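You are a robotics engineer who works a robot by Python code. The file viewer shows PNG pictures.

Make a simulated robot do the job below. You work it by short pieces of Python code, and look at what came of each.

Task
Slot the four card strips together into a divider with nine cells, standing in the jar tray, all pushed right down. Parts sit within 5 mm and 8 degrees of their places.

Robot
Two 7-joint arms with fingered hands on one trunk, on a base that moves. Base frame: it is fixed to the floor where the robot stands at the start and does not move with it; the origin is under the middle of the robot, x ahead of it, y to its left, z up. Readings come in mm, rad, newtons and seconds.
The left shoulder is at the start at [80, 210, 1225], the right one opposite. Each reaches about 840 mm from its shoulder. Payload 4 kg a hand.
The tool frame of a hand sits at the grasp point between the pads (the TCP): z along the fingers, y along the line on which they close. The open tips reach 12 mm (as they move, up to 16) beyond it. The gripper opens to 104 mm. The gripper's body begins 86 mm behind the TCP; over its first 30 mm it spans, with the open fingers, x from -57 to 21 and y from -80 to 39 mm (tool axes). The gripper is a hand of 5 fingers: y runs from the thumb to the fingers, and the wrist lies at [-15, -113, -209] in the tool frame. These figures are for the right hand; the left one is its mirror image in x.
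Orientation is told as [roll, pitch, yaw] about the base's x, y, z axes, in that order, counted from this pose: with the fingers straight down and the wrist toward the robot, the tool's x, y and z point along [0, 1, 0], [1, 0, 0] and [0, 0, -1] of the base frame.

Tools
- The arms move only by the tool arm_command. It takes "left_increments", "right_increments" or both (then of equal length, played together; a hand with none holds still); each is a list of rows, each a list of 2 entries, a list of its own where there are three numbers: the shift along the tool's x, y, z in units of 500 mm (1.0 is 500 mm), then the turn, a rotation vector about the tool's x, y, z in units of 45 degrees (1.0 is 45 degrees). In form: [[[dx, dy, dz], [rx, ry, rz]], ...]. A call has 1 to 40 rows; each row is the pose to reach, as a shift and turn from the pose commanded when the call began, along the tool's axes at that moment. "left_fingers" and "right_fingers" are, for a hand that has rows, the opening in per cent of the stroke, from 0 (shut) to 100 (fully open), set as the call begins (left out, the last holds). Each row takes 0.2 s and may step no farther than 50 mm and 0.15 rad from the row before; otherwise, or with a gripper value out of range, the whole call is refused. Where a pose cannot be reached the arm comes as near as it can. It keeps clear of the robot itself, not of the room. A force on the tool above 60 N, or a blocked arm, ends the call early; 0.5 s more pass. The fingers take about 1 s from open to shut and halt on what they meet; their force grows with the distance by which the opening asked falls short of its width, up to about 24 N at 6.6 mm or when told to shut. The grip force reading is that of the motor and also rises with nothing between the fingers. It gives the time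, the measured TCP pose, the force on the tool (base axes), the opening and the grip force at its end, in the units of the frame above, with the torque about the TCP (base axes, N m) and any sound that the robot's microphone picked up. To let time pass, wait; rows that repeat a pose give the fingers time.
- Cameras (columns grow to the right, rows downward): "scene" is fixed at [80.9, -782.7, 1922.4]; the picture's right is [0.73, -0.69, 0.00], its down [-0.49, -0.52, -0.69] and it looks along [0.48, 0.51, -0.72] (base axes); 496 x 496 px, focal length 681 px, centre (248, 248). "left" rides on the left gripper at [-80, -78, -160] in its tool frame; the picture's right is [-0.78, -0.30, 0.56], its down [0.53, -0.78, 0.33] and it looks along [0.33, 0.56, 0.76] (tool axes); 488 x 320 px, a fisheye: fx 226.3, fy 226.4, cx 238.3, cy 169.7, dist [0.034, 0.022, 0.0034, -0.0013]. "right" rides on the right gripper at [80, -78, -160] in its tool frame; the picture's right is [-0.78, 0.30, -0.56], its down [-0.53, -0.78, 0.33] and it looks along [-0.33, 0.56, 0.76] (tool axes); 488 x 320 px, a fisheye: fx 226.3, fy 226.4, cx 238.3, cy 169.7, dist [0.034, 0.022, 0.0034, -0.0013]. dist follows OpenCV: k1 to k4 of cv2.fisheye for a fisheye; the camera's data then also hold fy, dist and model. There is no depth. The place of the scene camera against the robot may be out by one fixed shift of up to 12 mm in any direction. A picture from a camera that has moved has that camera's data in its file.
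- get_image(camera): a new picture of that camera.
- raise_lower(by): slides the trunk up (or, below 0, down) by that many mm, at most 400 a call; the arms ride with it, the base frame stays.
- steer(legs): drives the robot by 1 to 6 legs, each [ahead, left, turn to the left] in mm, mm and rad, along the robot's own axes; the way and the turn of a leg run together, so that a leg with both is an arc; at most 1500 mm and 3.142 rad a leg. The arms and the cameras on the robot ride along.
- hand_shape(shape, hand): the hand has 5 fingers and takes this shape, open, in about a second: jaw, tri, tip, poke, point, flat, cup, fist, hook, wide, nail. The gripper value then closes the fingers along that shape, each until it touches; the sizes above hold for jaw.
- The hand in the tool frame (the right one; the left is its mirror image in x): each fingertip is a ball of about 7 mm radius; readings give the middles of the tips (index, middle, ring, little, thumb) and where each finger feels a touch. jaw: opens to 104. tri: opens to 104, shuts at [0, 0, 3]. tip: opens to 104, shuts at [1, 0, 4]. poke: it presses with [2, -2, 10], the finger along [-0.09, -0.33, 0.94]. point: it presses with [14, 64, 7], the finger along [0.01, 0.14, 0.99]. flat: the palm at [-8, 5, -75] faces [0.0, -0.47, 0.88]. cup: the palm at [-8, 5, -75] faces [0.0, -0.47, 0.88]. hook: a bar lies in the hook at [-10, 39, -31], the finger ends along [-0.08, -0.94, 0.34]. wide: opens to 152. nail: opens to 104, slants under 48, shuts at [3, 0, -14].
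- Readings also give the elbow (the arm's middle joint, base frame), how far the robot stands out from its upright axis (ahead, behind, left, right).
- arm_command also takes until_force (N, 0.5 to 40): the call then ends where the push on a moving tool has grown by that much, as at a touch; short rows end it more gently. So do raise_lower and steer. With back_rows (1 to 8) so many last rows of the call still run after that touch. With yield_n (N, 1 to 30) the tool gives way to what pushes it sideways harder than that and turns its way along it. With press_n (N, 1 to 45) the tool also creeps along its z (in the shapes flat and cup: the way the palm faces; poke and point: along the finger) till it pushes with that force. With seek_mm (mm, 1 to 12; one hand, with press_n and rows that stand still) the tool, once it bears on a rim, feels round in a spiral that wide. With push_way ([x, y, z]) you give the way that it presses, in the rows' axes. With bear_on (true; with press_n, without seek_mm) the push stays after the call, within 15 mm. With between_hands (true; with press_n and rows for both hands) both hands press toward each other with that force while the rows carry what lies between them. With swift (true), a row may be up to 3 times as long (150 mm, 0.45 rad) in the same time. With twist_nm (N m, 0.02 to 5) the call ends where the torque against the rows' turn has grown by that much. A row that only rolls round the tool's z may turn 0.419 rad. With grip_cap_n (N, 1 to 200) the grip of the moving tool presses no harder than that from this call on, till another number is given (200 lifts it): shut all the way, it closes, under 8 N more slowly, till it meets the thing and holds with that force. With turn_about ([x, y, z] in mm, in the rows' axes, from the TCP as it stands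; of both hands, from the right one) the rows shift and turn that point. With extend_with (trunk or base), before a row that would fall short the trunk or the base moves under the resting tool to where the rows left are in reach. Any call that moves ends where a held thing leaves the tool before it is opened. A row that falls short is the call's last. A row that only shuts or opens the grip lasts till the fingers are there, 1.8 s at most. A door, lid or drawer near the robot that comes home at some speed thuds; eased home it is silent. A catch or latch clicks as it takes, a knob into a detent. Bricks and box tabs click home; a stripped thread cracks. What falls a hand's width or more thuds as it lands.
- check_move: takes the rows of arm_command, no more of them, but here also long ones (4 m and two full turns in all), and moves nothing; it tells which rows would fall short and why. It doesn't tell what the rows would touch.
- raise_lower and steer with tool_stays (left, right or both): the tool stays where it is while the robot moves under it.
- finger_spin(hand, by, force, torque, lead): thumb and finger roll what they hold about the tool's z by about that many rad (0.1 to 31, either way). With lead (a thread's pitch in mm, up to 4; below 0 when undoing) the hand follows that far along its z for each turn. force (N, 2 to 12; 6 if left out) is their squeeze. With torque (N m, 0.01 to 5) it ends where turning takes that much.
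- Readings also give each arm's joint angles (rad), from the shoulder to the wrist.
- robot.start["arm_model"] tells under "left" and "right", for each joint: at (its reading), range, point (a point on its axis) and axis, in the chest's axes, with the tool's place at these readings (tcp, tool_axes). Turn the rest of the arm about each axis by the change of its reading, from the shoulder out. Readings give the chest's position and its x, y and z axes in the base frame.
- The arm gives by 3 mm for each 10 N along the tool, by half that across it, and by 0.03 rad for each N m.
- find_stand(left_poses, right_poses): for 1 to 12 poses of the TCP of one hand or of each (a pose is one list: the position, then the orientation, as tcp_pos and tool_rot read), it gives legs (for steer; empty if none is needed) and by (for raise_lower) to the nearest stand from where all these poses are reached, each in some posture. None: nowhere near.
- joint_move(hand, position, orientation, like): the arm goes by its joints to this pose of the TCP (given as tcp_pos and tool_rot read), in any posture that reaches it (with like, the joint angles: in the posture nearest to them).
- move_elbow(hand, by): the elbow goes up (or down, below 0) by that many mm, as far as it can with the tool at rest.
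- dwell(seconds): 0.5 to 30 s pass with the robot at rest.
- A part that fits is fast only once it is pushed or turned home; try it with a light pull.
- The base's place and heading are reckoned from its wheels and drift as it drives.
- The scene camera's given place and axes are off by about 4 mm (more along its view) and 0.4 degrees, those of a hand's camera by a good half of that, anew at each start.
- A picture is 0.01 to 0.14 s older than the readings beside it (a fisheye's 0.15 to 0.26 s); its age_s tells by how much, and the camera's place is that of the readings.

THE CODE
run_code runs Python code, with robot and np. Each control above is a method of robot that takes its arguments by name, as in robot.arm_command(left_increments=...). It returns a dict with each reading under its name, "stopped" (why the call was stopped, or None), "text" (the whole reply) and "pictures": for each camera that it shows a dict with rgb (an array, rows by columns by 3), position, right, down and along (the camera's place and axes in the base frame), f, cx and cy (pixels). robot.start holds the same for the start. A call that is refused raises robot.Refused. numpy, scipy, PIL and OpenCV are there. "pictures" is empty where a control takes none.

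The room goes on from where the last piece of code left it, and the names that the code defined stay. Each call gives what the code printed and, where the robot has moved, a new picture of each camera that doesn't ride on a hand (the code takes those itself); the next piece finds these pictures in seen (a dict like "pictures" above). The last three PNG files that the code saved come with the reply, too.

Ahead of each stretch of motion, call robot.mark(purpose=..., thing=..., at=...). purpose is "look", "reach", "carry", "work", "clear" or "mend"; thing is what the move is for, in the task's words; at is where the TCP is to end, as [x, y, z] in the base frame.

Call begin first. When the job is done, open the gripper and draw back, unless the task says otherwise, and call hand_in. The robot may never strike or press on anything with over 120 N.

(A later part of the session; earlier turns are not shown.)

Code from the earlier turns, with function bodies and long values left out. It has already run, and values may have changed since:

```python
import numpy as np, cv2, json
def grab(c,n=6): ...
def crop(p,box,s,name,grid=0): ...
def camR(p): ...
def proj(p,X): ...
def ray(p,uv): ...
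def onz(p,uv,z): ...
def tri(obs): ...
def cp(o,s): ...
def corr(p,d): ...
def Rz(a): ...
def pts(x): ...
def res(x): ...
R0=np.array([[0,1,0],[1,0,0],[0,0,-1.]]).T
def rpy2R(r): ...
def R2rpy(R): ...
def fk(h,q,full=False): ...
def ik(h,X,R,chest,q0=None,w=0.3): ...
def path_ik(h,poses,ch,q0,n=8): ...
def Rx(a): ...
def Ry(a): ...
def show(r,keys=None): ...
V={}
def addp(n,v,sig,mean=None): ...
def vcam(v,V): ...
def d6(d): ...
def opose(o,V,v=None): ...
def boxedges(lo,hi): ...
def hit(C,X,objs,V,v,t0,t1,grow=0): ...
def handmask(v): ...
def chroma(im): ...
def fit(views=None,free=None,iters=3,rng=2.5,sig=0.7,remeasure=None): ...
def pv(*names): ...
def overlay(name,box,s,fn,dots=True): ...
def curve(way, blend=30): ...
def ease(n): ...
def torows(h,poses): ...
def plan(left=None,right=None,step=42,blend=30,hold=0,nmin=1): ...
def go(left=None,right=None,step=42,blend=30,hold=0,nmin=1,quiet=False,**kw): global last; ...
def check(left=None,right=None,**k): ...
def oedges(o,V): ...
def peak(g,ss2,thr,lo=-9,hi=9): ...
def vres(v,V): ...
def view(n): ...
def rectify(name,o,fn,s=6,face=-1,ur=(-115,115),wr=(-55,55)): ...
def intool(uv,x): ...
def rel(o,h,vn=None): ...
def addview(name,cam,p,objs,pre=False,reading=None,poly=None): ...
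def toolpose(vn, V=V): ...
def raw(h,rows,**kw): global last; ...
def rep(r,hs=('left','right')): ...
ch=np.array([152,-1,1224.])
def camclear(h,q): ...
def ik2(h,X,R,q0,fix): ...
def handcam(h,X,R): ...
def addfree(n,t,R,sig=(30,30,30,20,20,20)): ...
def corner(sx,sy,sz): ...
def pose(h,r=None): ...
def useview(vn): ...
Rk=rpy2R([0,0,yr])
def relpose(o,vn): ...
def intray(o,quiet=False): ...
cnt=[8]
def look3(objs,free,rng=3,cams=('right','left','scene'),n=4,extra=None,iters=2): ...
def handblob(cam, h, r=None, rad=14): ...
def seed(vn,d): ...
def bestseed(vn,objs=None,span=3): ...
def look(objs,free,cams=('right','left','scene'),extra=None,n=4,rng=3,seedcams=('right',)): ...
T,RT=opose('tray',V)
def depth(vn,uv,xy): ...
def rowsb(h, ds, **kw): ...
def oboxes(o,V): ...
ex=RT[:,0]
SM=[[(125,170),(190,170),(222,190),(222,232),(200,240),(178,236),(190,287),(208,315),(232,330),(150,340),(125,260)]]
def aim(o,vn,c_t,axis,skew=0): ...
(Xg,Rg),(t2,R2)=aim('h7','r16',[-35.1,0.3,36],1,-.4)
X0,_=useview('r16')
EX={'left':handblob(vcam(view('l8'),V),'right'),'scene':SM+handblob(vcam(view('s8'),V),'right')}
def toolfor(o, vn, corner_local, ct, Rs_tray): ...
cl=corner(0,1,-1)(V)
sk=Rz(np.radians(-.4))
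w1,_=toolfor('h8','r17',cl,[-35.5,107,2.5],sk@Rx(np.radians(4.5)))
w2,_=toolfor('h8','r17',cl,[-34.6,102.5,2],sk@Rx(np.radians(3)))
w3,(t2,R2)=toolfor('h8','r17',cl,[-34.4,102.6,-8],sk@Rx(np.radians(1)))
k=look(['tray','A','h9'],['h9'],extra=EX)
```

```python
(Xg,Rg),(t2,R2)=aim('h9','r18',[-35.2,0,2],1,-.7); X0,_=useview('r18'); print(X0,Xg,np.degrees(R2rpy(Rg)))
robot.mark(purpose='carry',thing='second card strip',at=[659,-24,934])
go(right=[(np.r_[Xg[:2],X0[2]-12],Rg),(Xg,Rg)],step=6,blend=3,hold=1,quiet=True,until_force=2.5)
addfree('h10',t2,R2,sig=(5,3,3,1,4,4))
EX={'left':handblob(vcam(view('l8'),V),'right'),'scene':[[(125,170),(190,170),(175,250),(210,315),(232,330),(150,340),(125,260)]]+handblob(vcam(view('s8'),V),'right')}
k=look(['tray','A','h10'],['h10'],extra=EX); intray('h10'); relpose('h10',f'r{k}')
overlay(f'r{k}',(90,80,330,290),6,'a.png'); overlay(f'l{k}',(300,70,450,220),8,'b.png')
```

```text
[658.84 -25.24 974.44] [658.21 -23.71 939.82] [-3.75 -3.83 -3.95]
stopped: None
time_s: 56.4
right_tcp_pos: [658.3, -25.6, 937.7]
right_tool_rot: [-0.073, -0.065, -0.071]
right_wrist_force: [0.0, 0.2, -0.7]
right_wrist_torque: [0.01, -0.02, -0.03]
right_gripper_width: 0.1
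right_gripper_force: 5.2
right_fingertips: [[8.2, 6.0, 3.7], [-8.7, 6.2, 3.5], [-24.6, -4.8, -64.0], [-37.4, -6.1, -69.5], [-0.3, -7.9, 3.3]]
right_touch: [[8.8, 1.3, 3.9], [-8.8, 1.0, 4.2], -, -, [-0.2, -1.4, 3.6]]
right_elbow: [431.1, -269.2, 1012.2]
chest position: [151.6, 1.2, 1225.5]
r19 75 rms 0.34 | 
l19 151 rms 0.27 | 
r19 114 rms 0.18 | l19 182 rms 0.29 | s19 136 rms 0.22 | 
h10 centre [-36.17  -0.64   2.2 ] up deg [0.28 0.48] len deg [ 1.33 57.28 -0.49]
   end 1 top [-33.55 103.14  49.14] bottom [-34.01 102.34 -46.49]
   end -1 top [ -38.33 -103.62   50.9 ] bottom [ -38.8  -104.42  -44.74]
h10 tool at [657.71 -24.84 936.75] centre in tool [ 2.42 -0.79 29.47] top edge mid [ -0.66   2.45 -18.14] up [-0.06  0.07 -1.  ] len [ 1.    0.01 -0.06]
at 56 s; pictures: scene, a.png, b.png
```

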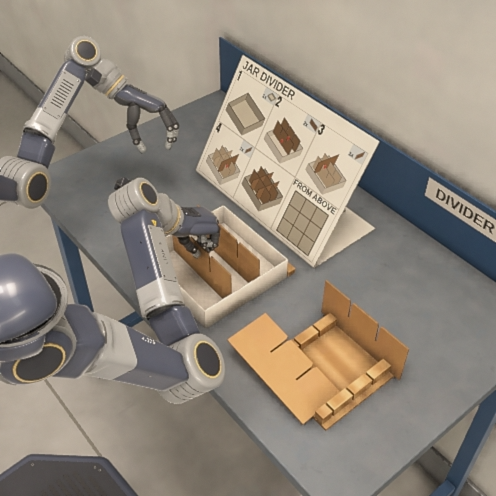

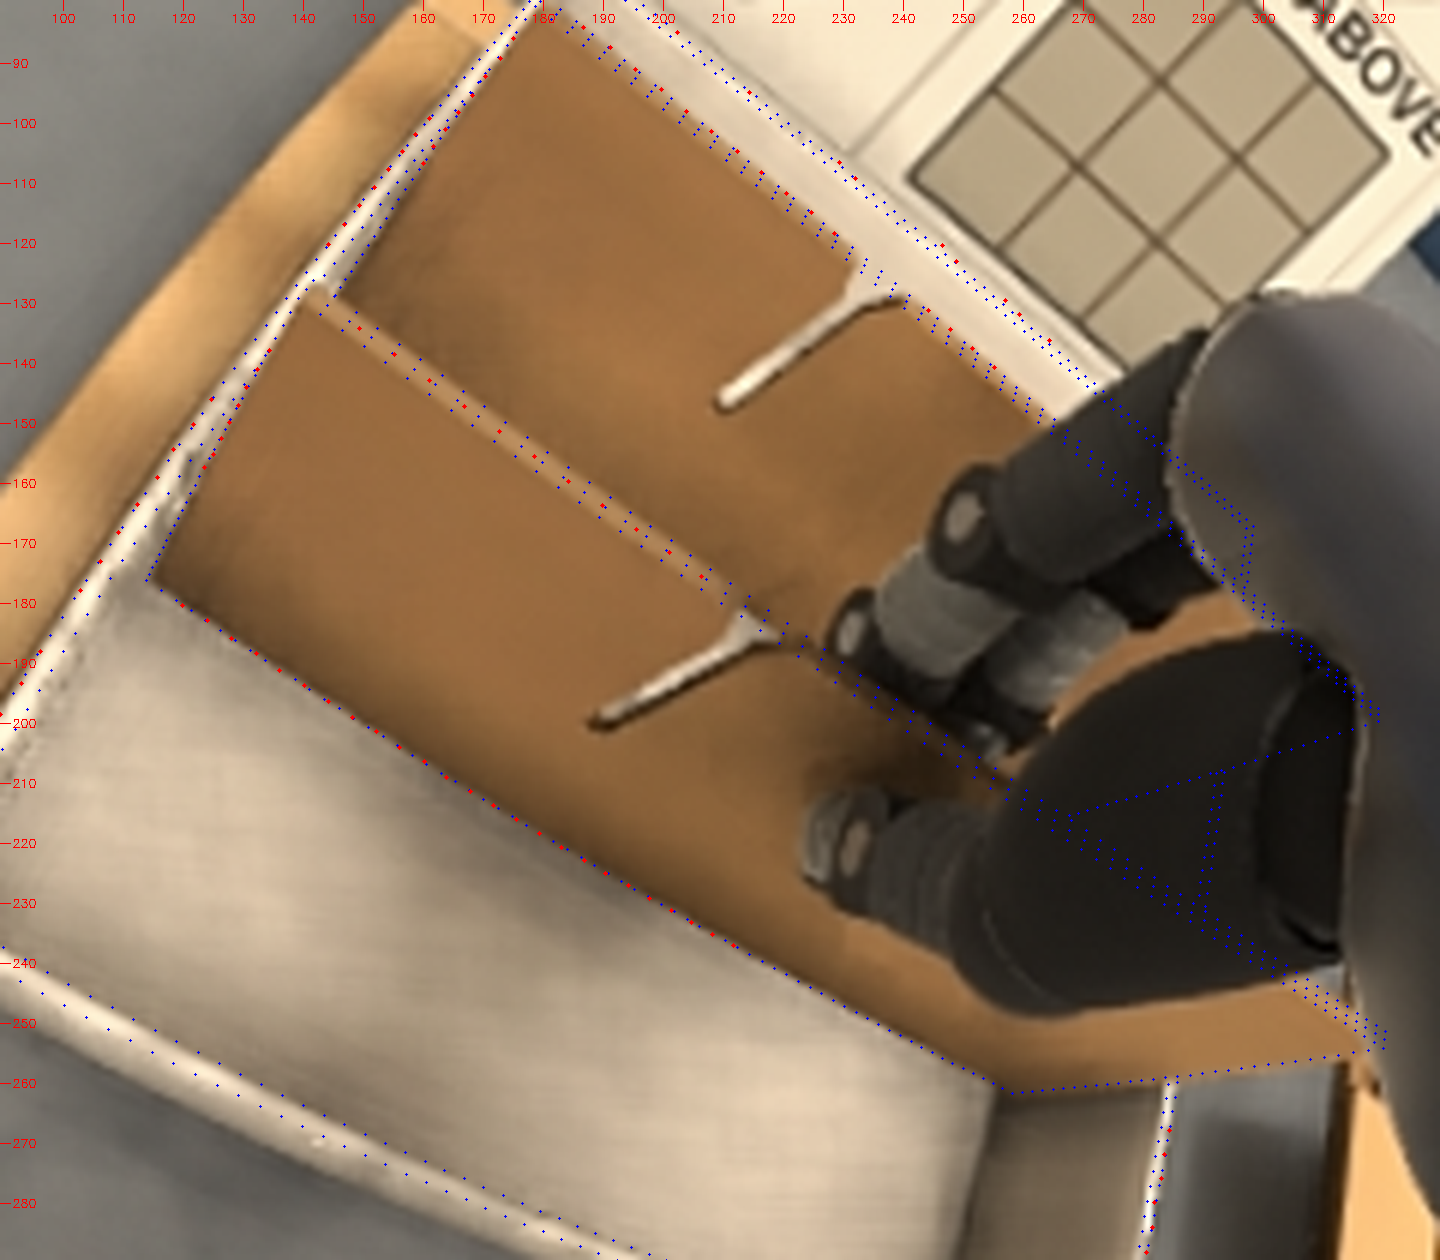

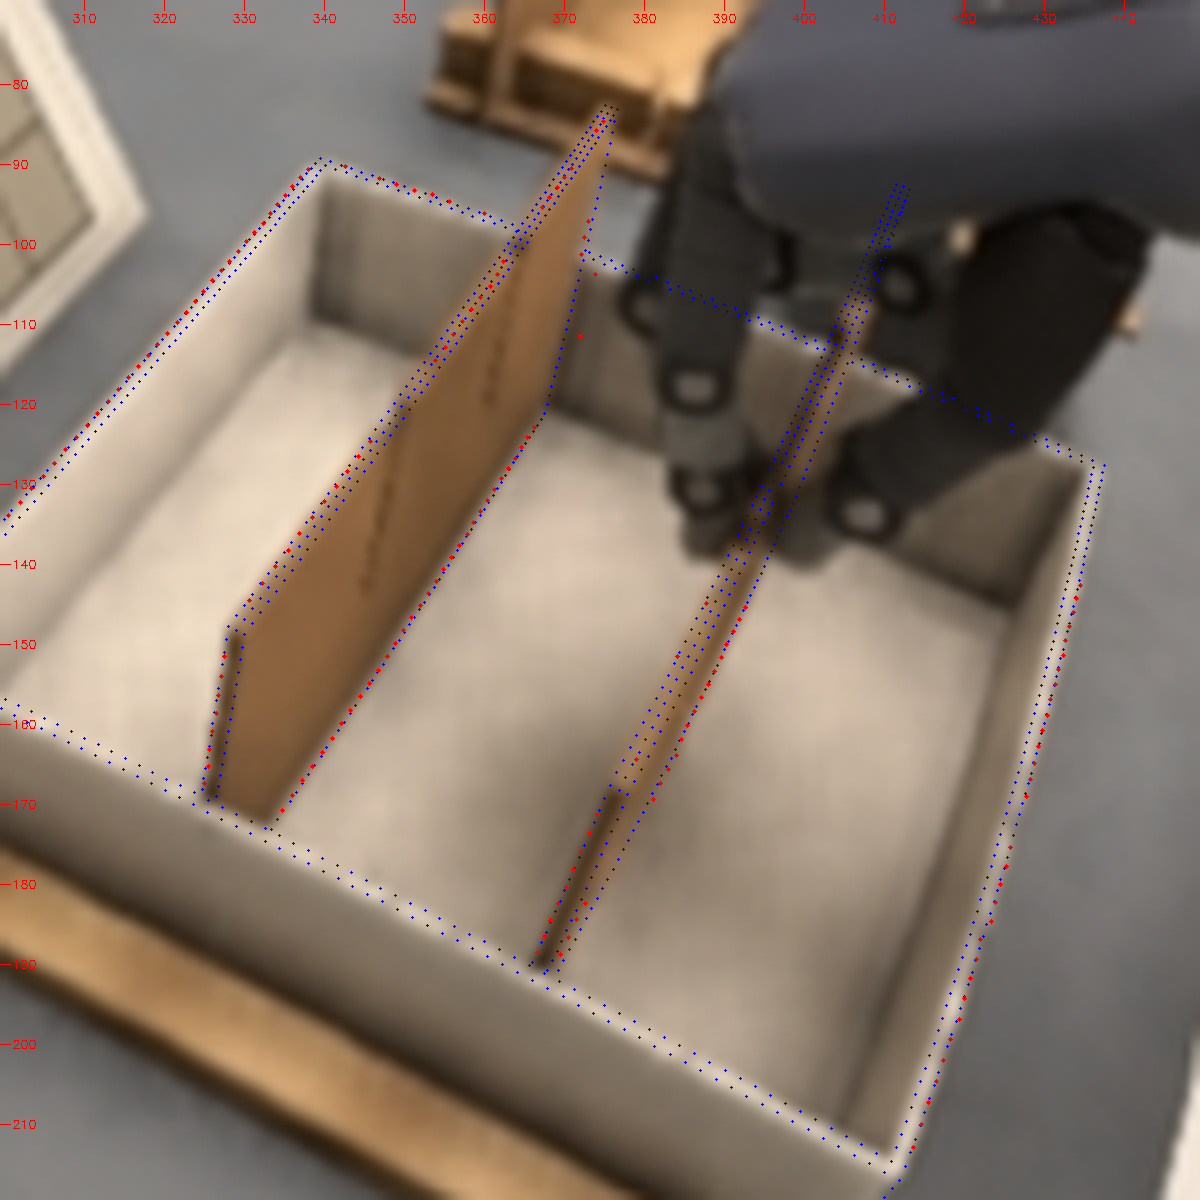

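```python
(Xg,Rg),(t2,R2)=aim('h10','r19',[-35.2,0,1.2],1,-.9); X0,_=useview('r19')
robot.mark(purpose='carry',thing='second card strip',at=[659,-24,931])
rows=torows('right',[(Xg-[0,0,d],Rg) for d in (0,1,2.2,3.4,4.6,5.8,7,8.2,9.4)])
last=robot.arm_command(right_increments=rows,until_force=2); rep(last,['right'])
addfree('h11',T+RT@[-35.2,0,-3.2],R2,sig=(5,1.5,1,.15,4,4))
k=look(['tray','A','h11'],['h11'],extra=EX); intray('h11'); relpose('h11',f'r{k}')
overlay(f'r{k}',(90,80,330,290),6,'a.png'); overlay(f'l{k}',(300,70,450,220),8,'b.png')
```

```text
stopped: stopped in row 8 (right hand): the force on the tool changed by as much as was asked; the commanded pose now lies on the row's line, as far along as the tool got
time_s: 58.6
right_tcp_pos: [660.4, -24.6, 932.1]
right_tool_rot: [-0.068, -0.07, -0.062]
right_wrist_force: [-0.4, 0.6, 1.1]
right_wrist_torque: [0.01, 0.02, -0.03]
right_gripper_width: 0.1
right_gripper_force: 5.4
right_fingertips: [[8.2, 6.0, 3.7], [-8.7, 6.2, 3.5], [-24.6, -4.8, -64.0], [-37.4, -6.1, -69.5], [-0.3, -7.9, 3.3]]
right_touch: [[8.9, 1.4, 4.2], [-9.1, 0.4, 4.1], -, -, [0.5, -1.6, 3.4]]
right_joint angles: [0.208, 0.785, -1.143, 1.691, 0.079, -1.676, 1.002]
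right_elbow: [427.3, -270.5, 1008.0]
chest position: [151.7, 1.2, 1225.5]
stopped in row 8 (right hand): the force on the tool changed by as much as was asked; the commanded pose now lies on the row's line, as far along as the tool got
r20 71 rms 0.13 | 
l20 154 rms 0.28 | 
r20 111 rms 0.13 | l20 184 rms 0.24 | s20 138 rms 0.2 | 
h11 centre [-34.84   0.37  -3.81] up deg [0.48 0.01] len deg [ 1.14 57.28 -0.02]
   end 1 top [-32.39 103.78  43.97] bottom [-33.19 103.75 -51.67]
   end -1 top [ -36.49 -103.01   44.05] bottom [ -37.29 -103.03  -51.59]
h11 tool at [659.98 -23.15 931.85] centre in tool [ 1.51 -1.84 30.58] top edge mid [ -1.69   1.81 -17.  ] up [-0.07  0.08 -0.99] len [ 1.    0.02 -0.07]
at 59 s; pictures: scene, a.png, b.png
```

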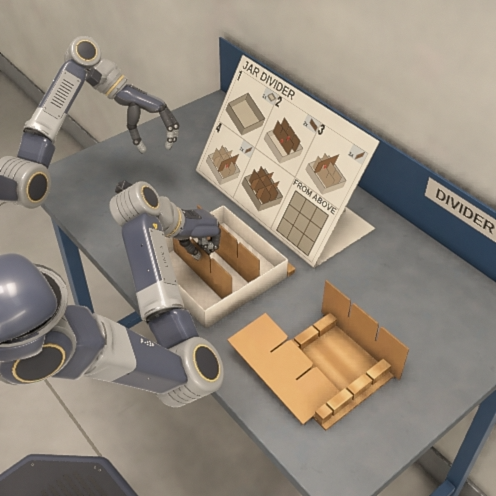

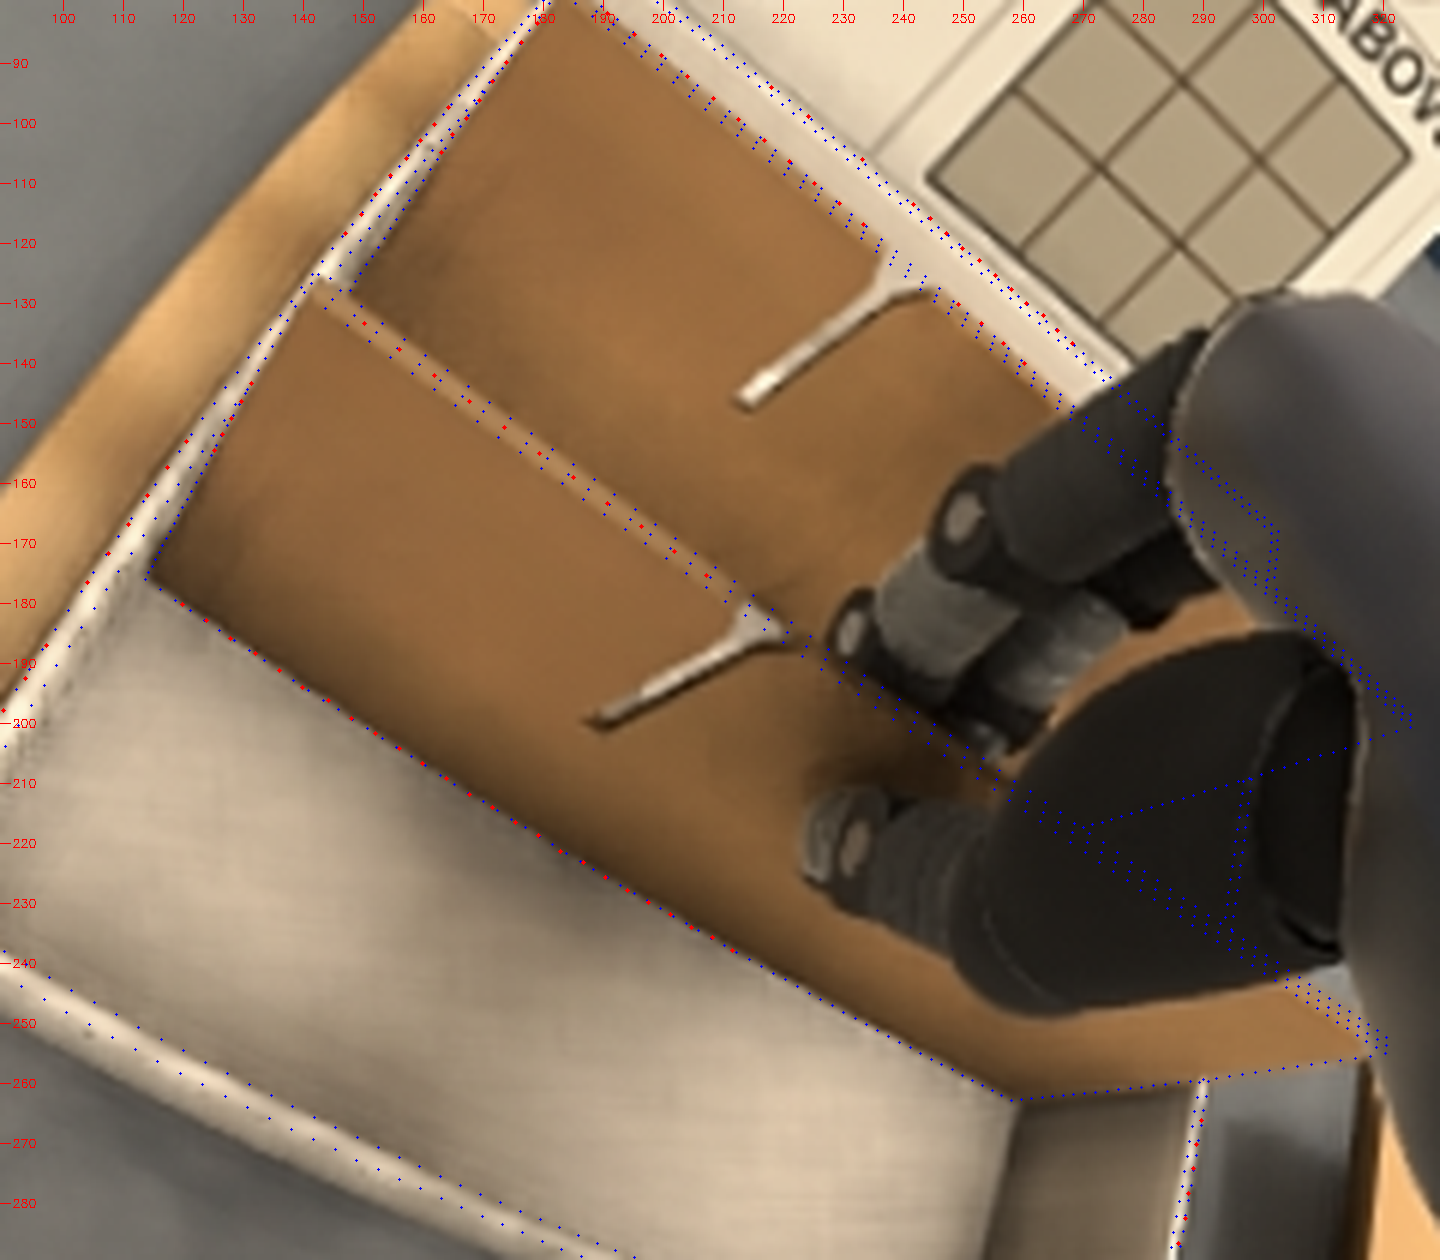

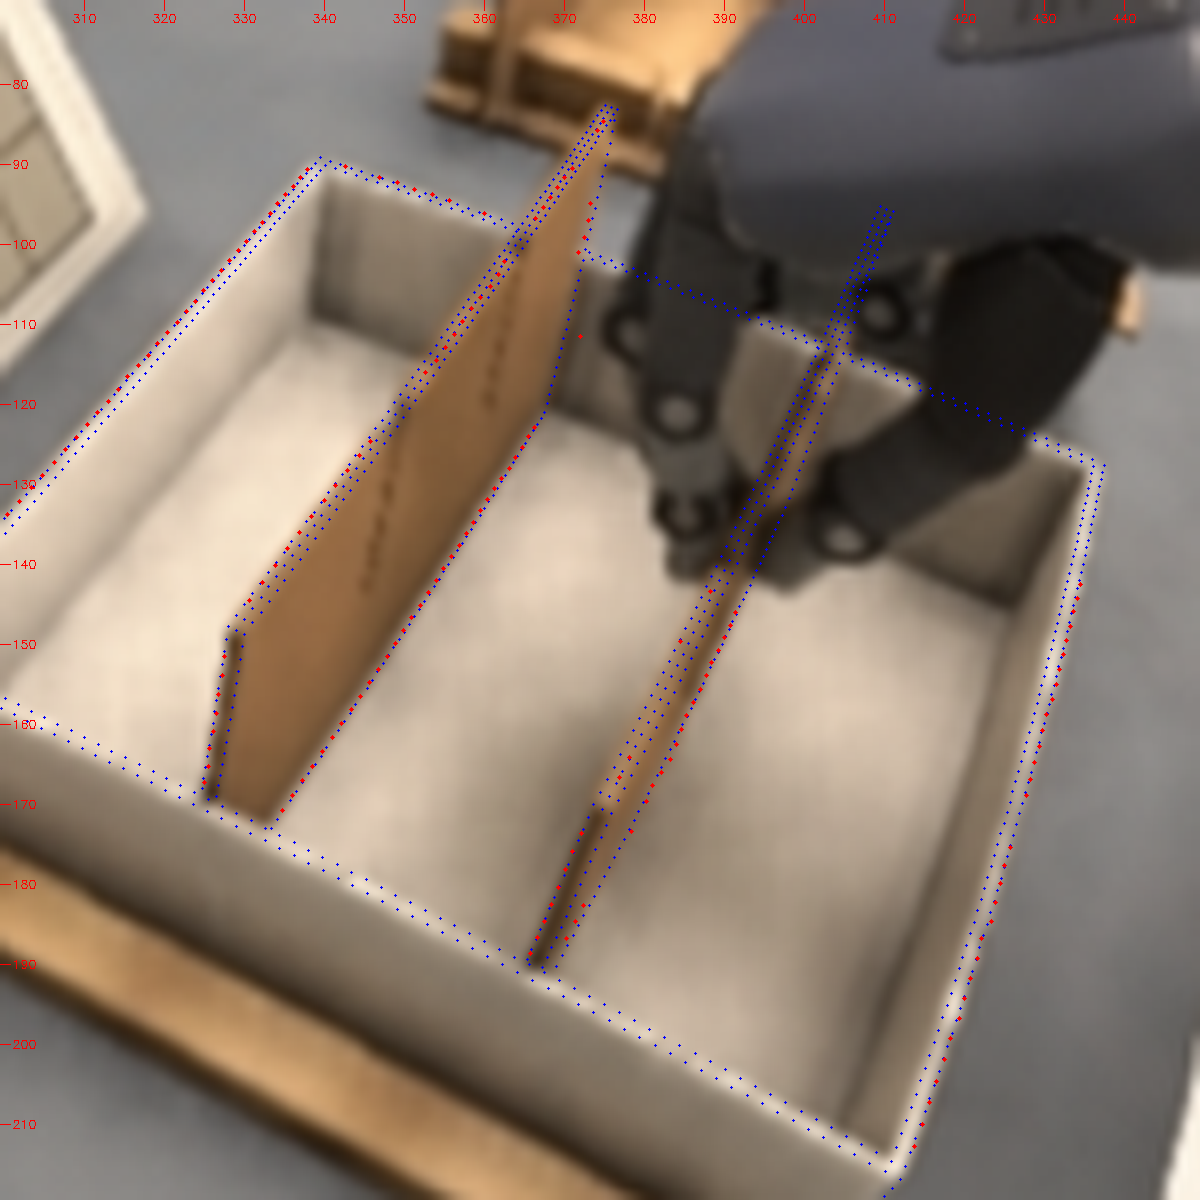

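```python
robot.mark(purpose='clear',thing='second card strip',at=[659,-24,932])
rowsb('right',[-.6*ex,-1.1*ex,-1.1*ex,-1.1*ex],right_fingers=8)
addfree('h12',T+RT@[-35.2,.3,-3.5],RT@Rz(np.radians(-1.1)),sig=(5,1.5,1,.15,4,4))
k=look(['tray','A','h12'],['h12'],extra=EX); intray('h12'); relpose('h12',f'r{k}')
overlay(f'l{k}',(300,70,450,220),8,'b.png')
```

```text
stopped: None
time_s: 60.5
right_tcp_pos: [659.3, -23.9, 930.6]
right_tool_rot: [-0.068, -0.07, -0.062]
right_wrist_force: [-0.1, 0.2, 0.3]
right_mean force: [-0.27, 0.1, -0.05]
right_wrist_torque: [-0.02, -0.02, 0.01]
right_gripper_width: 6.8
right_gripper_force: 0.0
right_fingertips: [[8.3, 12.5, 4.2], [-8.1, 11.6, 4.0], [-25.4, -7.7, -54.9], [-37.5, -7.0, -62.0], [-1.0, -12.5, 3.5]]
right_joint angles: [0.206, 0.782, -1.145, 1.695, 0.075, -1.679, 1.004]
right_elbow: [425.3, -270.0, 1005.8]
chest position: [151.6, 1.2, 1225.5]
r21 70 rms 0.17 | 
l21 152 rms 0.18 | 
r21 109 rms 0.23 | l21 187 rms 0.25 | s21 138 rms 0.19 | 
h12 centre [-35.15   0.54  -4.37] up deg [-0.12  0.02] len deg [ 1.13 57.28 -0.02]
   end 1 top [-33.21 103.95  43.41] bottom [-33.01 103.91 -52.23]
   end -1 top [ -37.28 -102.84   43.48] bottom [ -37.09 -102.87  -52.16]
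h12 tool at [659.75 -22.74 930.17] centre in tool [ 1.2  -1.86 29.48] top edge mid [ -2.     1.35 -18.13] up [-0.07  0.07 -0.99] len [ 1.    0.02 -0.07]
at 61 s; pictures: scene, b.png
```

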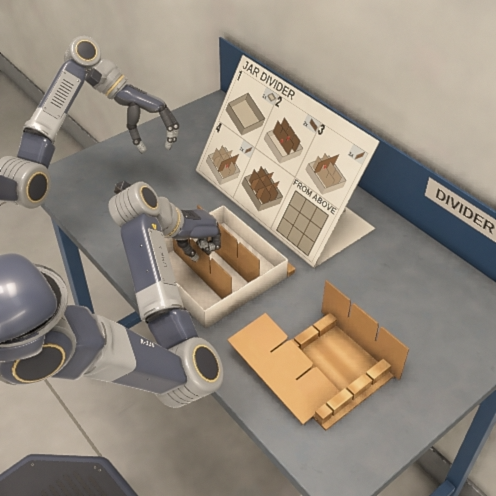

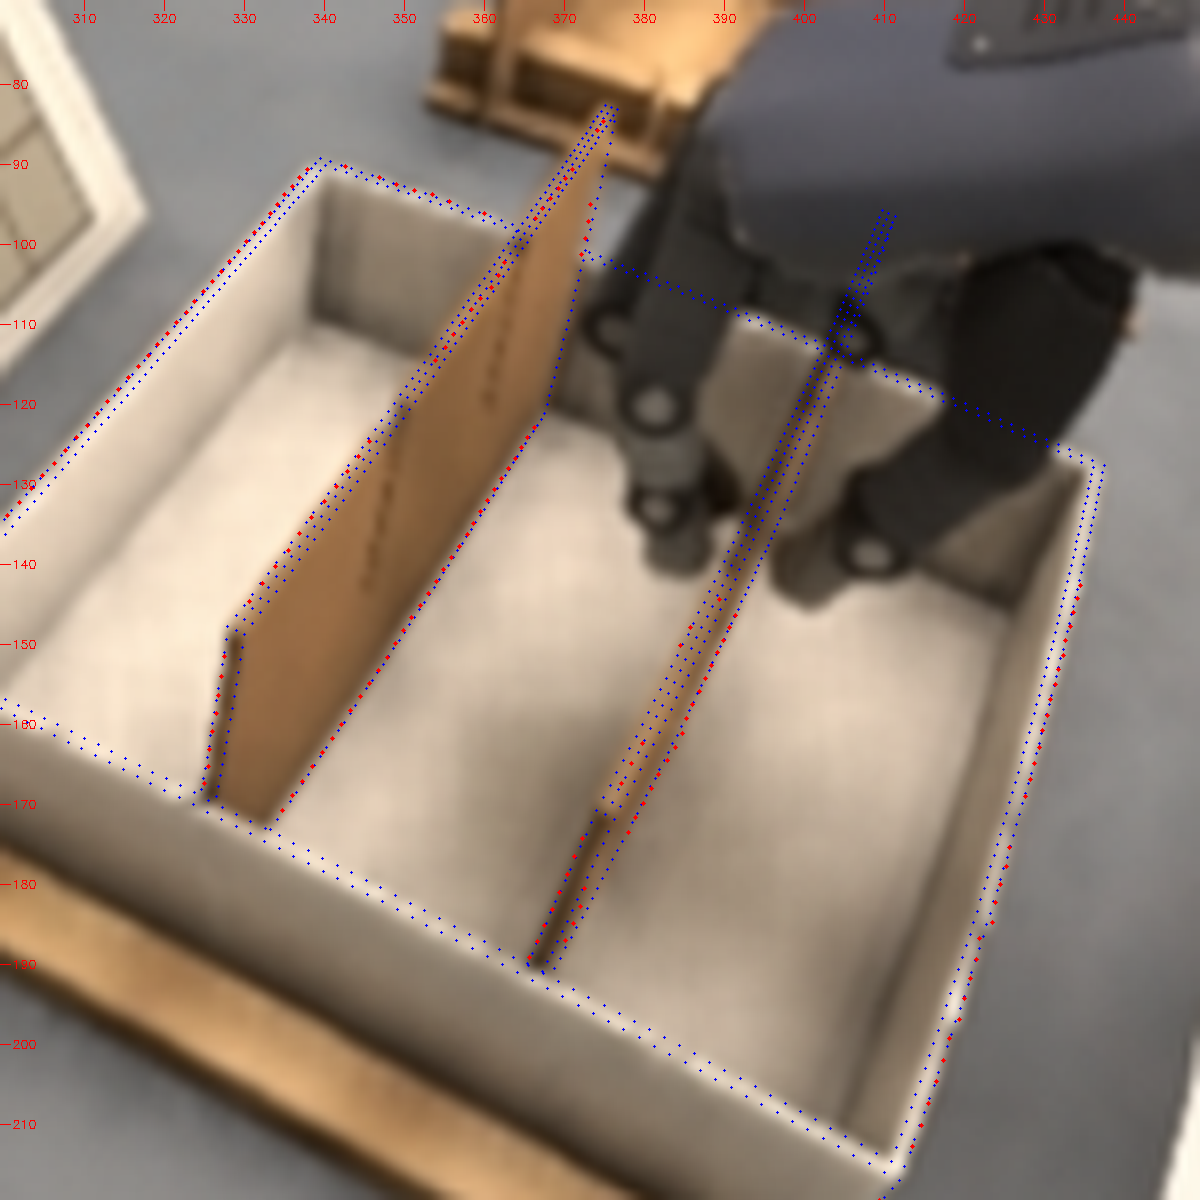

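```python
X0,Rr=useview('r21'); t,R=opose('r3',V); print(t)
robot.mark(purpose='reach',thing='third card strip',at=[t[0]+1,t[1],972])
go(right=[(X0+[0,0,66],Rr),(np.r_[t[0]-5,t[1]+20,996],Rk),(np.r_[t[0]+2,t[1],972],Rk)],right_fingers=17,step=40,blend=15,hold=1)
addfree('g3',t,R,sig=(3,3,.5,.3,4,1.5))
v=addview('r22','right',grab('right',4),['tray','g3'],reading=last); print(bestseed('r22'))
fit(['r22'],['v_r22'],rng=3,iters=3); pv('v_r22'); relpose('g3','r22'); cnt[0]=22
overlay('r22',(0,0,330,320),4,'a.png')
addfree('B',T+RT@[-35.15,.5,-3.5],RT@Rz(np.radians(-1.1)),sig=(5,1.5,1,.05,.05,4))
k=look(['tray','A','B'],['A','B'],cams=('left','scene')); intray('A'); intray('B')
overlay(f'l{k}',(260,20,470,245),6,'b.png'); overlay(f's{k}',(130,170,330,340),6,'c.png')
```

```text
[ 771.03 -360.83  904.91]
stopped: None
time_s: 64.5
right_tcp_pos: [770.5, -361.8, 972.3]
right_tool_rot: [0.003, -0.003, -0.059]
right_wrist_force: [-0.5, -0.2, -0.3]
right_wrist_torque: [-0.04, -0.05, 0.0]
right_gripper_width: 18.2
right_gripper_force: 0.0
right_fingertips: [[8.9, 15.4, 3.6], [-7.9, 15.8, 4.2], [-25.4, -7.7, -54.9], [-37.5, -7.0, -62.0], [0.1, -17.0, 2.6]]
right_joint angles: [0.785, 0.97, -0.763, 1.288, 0.625, -1.353, 0.082]
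right_elbow: [389.1, -387.8, 1044.7]
right joints allow a turn about the tool's z of: [2.094, -1.396]
chest position: [152.2, -0.4, 1224.9]
(39, (0, 0, 0))
r22 39 rms 0.12 | 
v_r22 [ 0.26  1.75  0.57 -0.09  0.06 -0.09] +- [0.63 0.51 0.94 0.14 0.13 0.08]
g3 tool at [ 769.25 -363.42  971.52] centre in tool [ 2.63  1.5  66.61] top edge mid [ 2.66  1.39 18.79] up [ 0. -0. -1.] len [ 1. -0.  0.]
l23 108 rms 0.1 | 
l23 245 rms 0.31 | s23 249 rms 0.21 | 
A centre [34.27 -0.51 -3.87] up deg [-0.03  0.  ] len deg [ 0.68 57.29 -0.  ]
   end 1 top [ 35.48 102.89  43.95] bottom [ 35.53 102.89 -51.69]
   end -1 top [  33.02 -103.91   43.95] bottom [  33.06 -103.92  -51.69]
B centre [-35.13   0.18  -4.16] up deg [-0.02 -0.  ] len deg [ 1.14 57.28  0.  ]
   end 1 top [-33.1  103.57  43.66] bottom [-33.06 103.57 -51.98]
   end -1 top [ -37.21 -103.21   43.66] bottom [ -37.17 -103.21  -51.98]
at 65 s; pictures: scene, a.png, b.png, c.png
```

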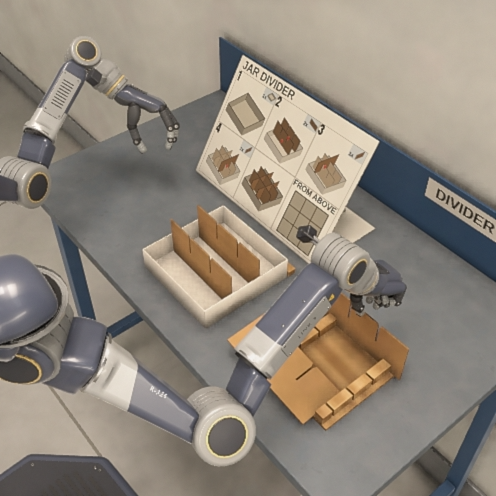

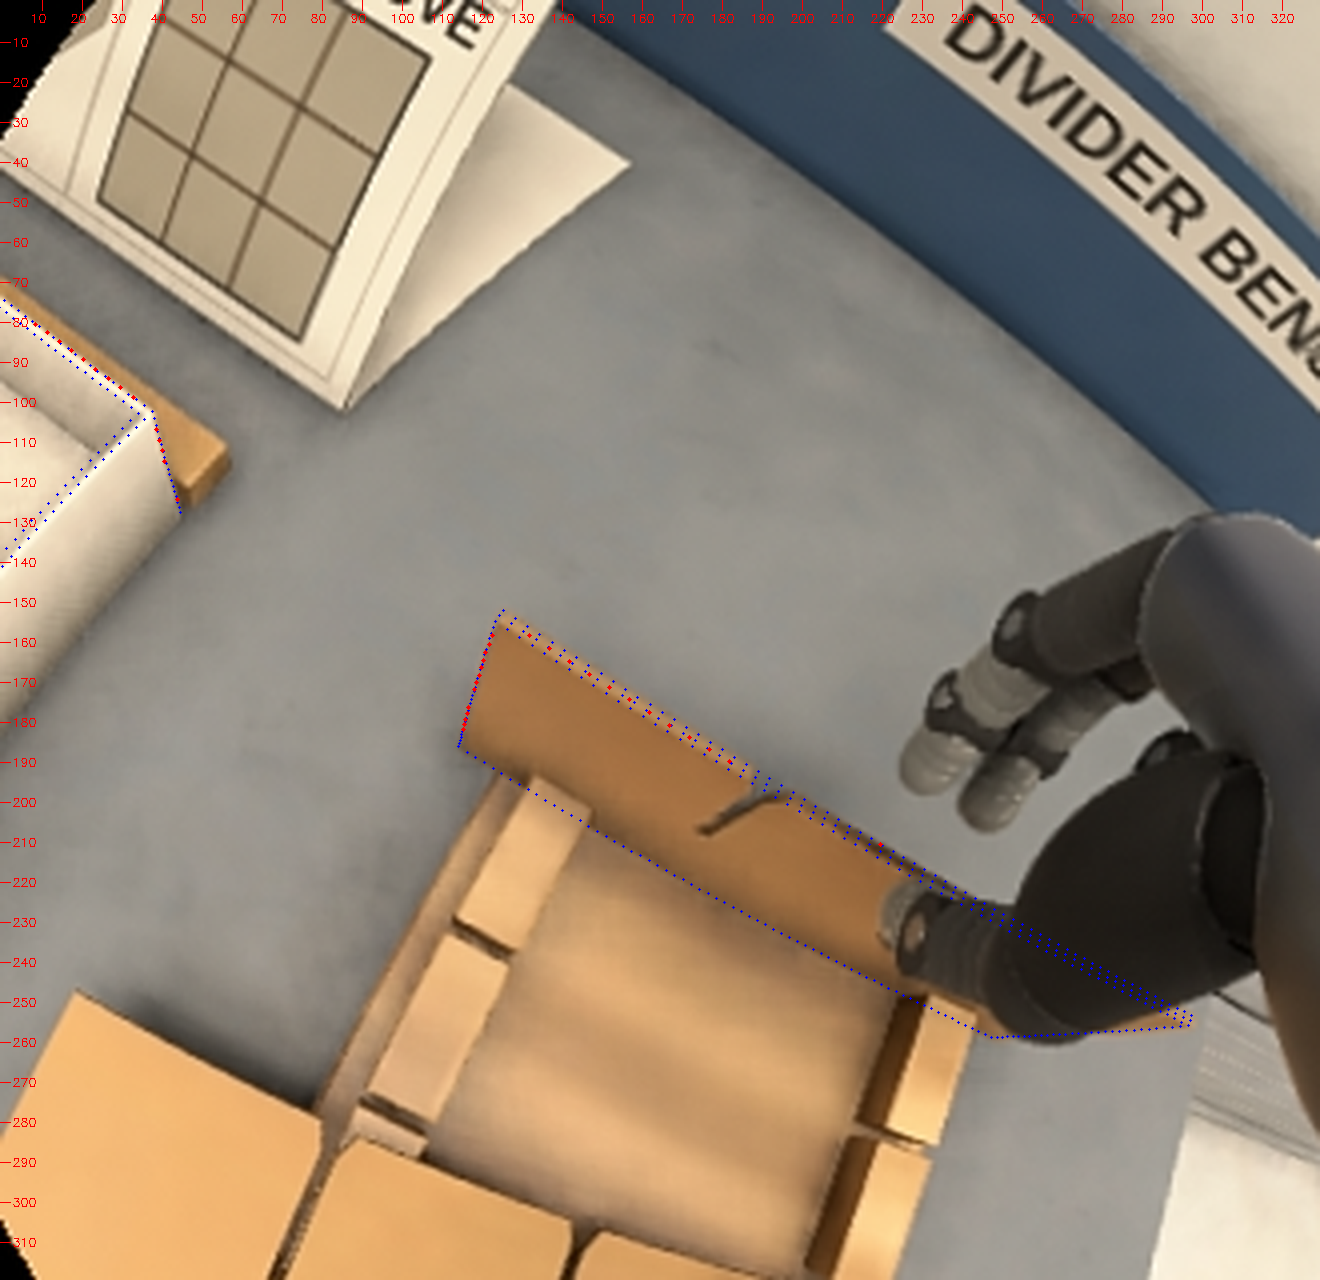

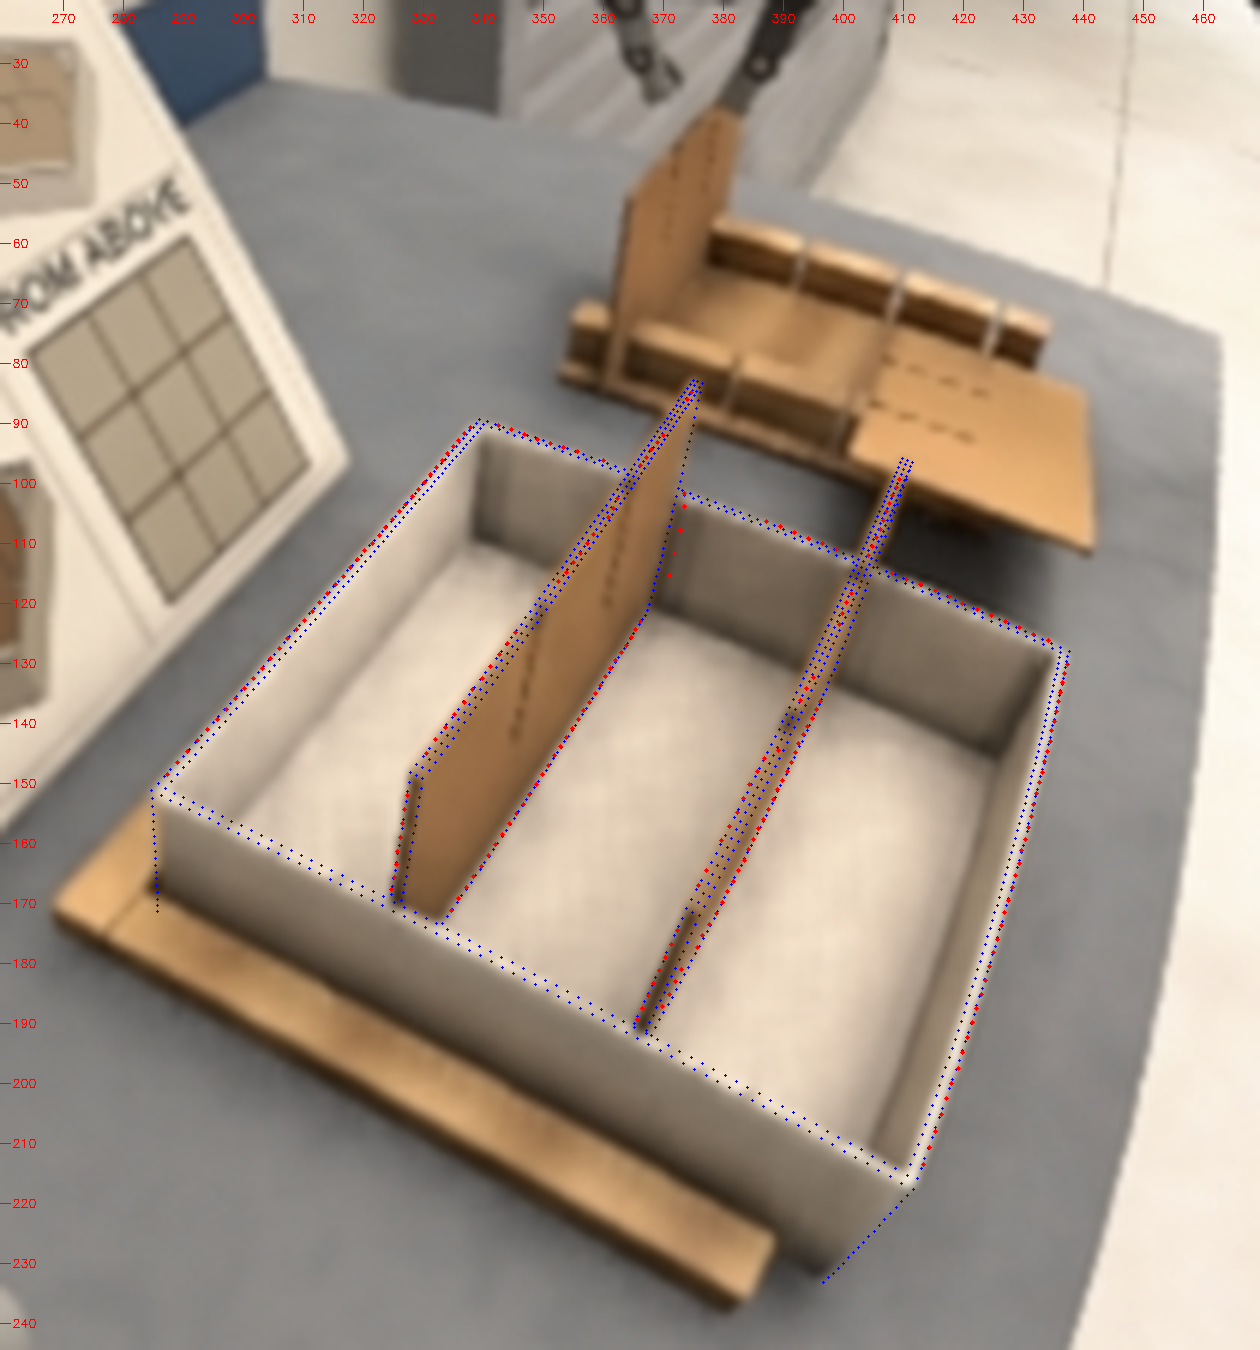

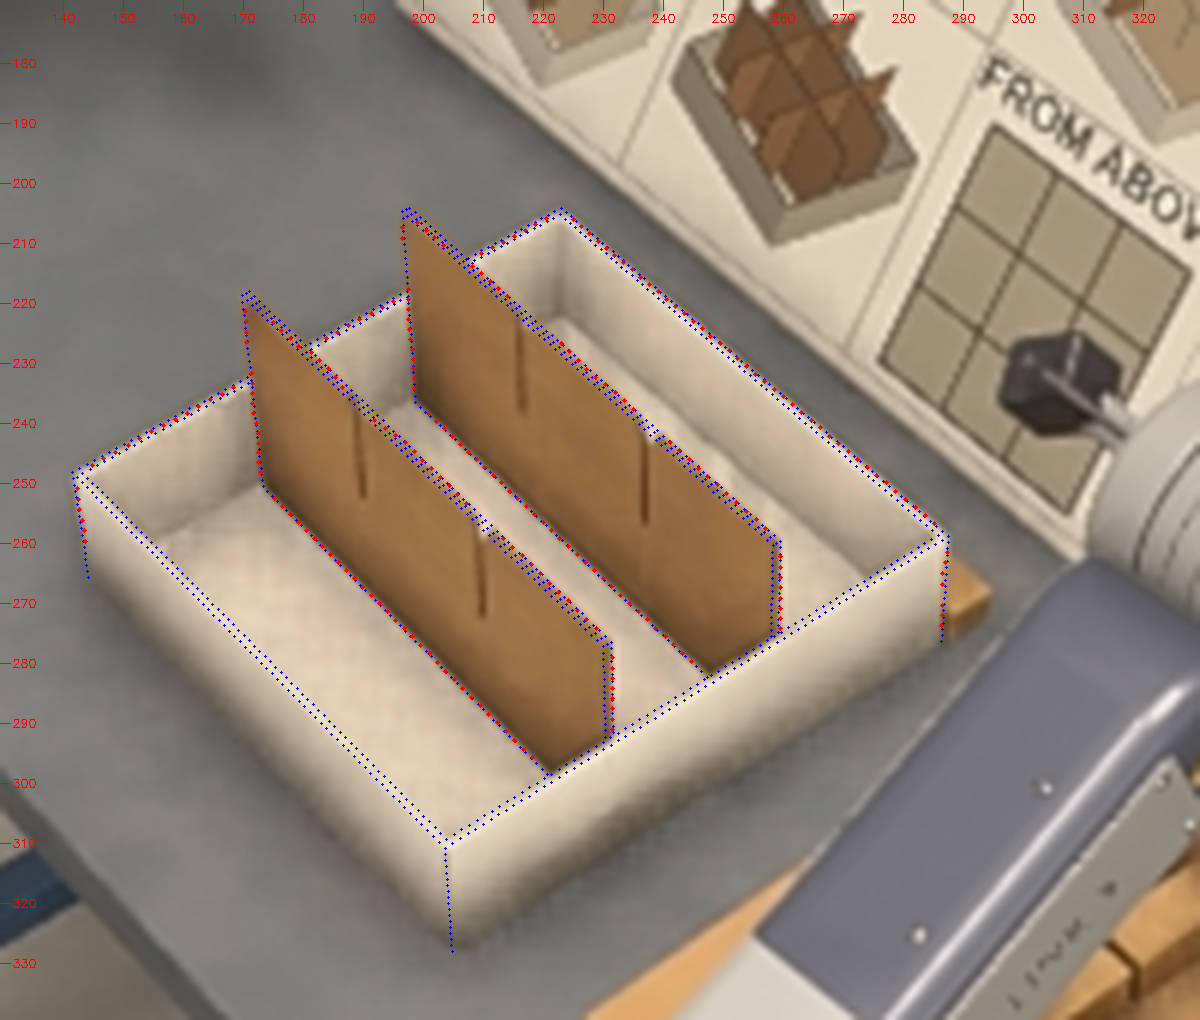

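```python
robot.mark(purpose='reach',thing='third card strip',at=[772,-361,933])
raw('right',[[1.5,2,6],[1.8,2.3,19],[1.8,2.3,32],[1.8,2.3,38.5]])
raw('right',[[0,0,0]]*3,right_fingers=0,grip_cap_n=6)
robot.mark(purpose='reach',thing='third card strip, for the handover',at=[750,230,1010])
last=robot.hand_shape(shape='tri',hand='left'); rep(last,['left'])
X0,Rr=pose('right')
RH=Rx(np.pi/2)@R0; LH=Rx(-np.pi/2)@R0
Hc=np.array([650,-220,1095.])
wrH=[(X0+[0,0,70],Rr),([730,-330,1060],Rx(.5)@R0),(Hc-[0,28,0],RH)]
wlH=[([700,130,1085],rpy2R([-1.1,0,-.25])),(Hc+[0,28+60,0],LH)]
check(wlH,wrH,step=26,blend=22)
print(len(plan(wlH,wrH,step=26,blend=22)['left_increments']))
for h,X,R in (('left',Hc+[0,28,0],LH),('right',Hc-[0,28,0],RH)):
    q,e,mg=ik(h,X,R,ch,last[h+'_joint angles']); print(q,e,mg,camclear(h,q))
```

```text
stopped: None
time_s: 65.8
right_tcp_pos: [772.7, -360.4, 934.5]
right_tool_rot: [0.001, -0.001, -0.059]
right_wrist_force: [1.0, 0.0, 0.6]
right_wrist_torque: [-0.05, 0.0, 0.0]
right_gripper_width: 18.2
right_gripper_force: 0.1
right_fingertips: [[8.9, 15.4, 3.6], [-7.9, 15.8, 4.2], [-25.4, -7.7, -54.9], [-37.5, -7.0, -62.0], [0.1, -17.0, 2.6]]
right_joint angles: [0.794, 0.908, -0.801, 1.253, 0.6, -1.258, 0.072]
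right_elbow: [374.8, -384.8, 1028.1]
chest position: [151.6, -0.3, 1226.0]
stopped: None
time_s: 67.7
right_tcp_pos: [774.2, -360.2, 934.1]
right_tool_rot: [0.003, -0.003, -0.059]
right_wrist_force: [0.5, 0.8, 0.2]
right_mean force: [-0.08, 0.09, 0.03]
right_wrist_torque: [0.05, 0.01, -0.03]
right_gripper_width: 0.0
right_gripper_force: 5.9
right_fingertips: [[7.9, 4.6, 4.2], [-9.2, 6.5, 2.5], [-25.3, -7.2, -62.1], [-35.4, -7.0, -68.1], [-0.1, -8.6, 3.5]]
right_touch: [[7.6, 0.7, 4.0], [-9.3, -0.6, 3.0], -, -, [0.5, -3.2, 2.7]]
right_joint angles: [0.792, 0.909, -0.801, 1.253, 0.6, -1.257, 0.072]
right_elbow: [376.3, -384.2, 1031.4]
chest position: [151.6, -0.3, 1226.0]
stopped: None
time_s: 68.6
left_tcp_pos: [750.1, 229.2, 1010.0]
left_tool_rot: [-0.452, -0.107, -0.608]
left_wrist_force: [-0.5, 0.3, 0.2]
left_wrist_torque: [-0.03, 0.03, 0.03]
left_gripper_width: 96.6
left_gripper_force: 0.0
left_fingertips: [[-8.5, 57.5, 3.0], [8.7, 58.7, 3.3], [25.0, -8.4, -50.9], [36.1, -9.0, -55.9], [0.3, -58.9, 2.2]]
left_joint angles: [0.33, 0.972, 0.091, 1.018, 0.806, -1.78, -0.597]
left_elbow: [455.0, 281.4, 1041.9]
chest position: [151.6, -0.3, 1226.0]
every row is in reach
left fingertips at the last pose, as now bent (base frame): [[707.0, -134.0, 1104.0], [708.0, -135.0, 1086.0], [642.0, -78.0, 1070.0], [641.0, -72.0, 1059.0], [590.0, -132.0, 1095.0]]
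right fingertips at the last pose, as now bent (base frame): [[655.0, -245.0, 1104.0], [655.0, -246.0, 1086.0], [645.0, -315.0, 1070.0], [644.0, -320.0, 1058.0], [641.0, -246.0, 1095.0]]
25
[-0.6   0.39  0.05  1.59  0.76 -0.56  0.88] 8.12095236006983e-05 0.972948083355569 (np.float64(112.47711863708106), array([308.83, 154.51, 939.66]))
[ 1.03  0.53 -0.51  1.46  1.78 -1.42  0.36] 0.010811626015161634 0.5841760989494207 (np.float64(112.47681625357295), array([ 291.5 , -333.13,  957.77]))
at 69 s; pictures: scene
```

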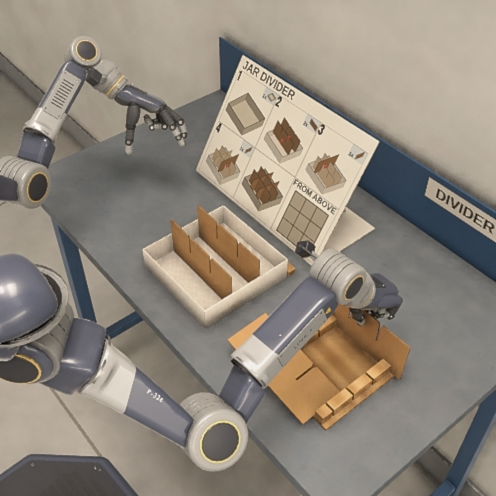

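```python
robot.mark(purpose='carry',thing='third card strip, to the left hand',at=(Hc-[0,28,0]).tolist())
go(wlH,wrH,step=26,blend=22,hold=1,left_fingers=28)
pr=grab('right',4); pl=grab('left',4); ps=grab('scene',4)
crop(pr,(0,0,488,320),3,'a.png',20); crop(pl,(0,0,488,320),3,'b.png',20); crop(ps,(150,130,400,380),5,'c.png',10)
```

```text
stopped: None
time_s: 75.6
left_tcp_pos: [647.6, -130.1, 1094.9]
left_tool_rot: [-1.569, -0.005, -0.003]
left_wrist_force: [0.3, 0.2, -0.3]
left_wrist_torque: [0.01, -0.02, 0.06]
left_gripper_width: 30.4
left_gripper_force: 0.0
left_fingertips: [[-9.4, 20.7, 3.7], [9.3, 21.6, 3.6], [24.8, -6.2, -56.1], [36.4, -9.1, -62.6], [0.6, -23.2, 2.1]]
left_joint angles: [-0.616, 0.302, 0.262, 1.721, 0.927, -0.723, 0.691]
left_elbow: [282.2, 166.2, 933.3]
right_tcp_pos: [648.8, -248.6, 1095.2]
right_tool_rot: [1.576, 0.002, -0.002]
right_wrist_force: [0.4, -0.1, 0.1]
right_wrist_torque: [0.01, 0.01, 0.01]
right_gripper_width: 0.5
right_gripper_force: 5.9
right_fingertips: [[8.9, 5.3, 4.0], [-9.2, 6.5, 2.5], [-24.5, -4.4, -66.4], [-36.7, -5.7, -70.8], [-0.1, -8.6, 3.5]]
right_touch: [[7.7, -0.3, 4.1], [-10.2, 1.8, 3.1], -, -, [-0.1, -2.9, 2.9]]
right_joint angles: [0.82, 0.489, -0.201, 1.47, 1.66, -1.534, 0.382]
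right_elbow: [313.8, -303.5, 952.0]
left joints allow a turn about the tool's z of: [2.967, -2.618]
right joints allow a turn about the tool's z of: [2.269, -1.571]
chest position: [150.7, -0.9, 1225.2]
at 76 s; pictures: scene, a.png, b.png, c.png
```

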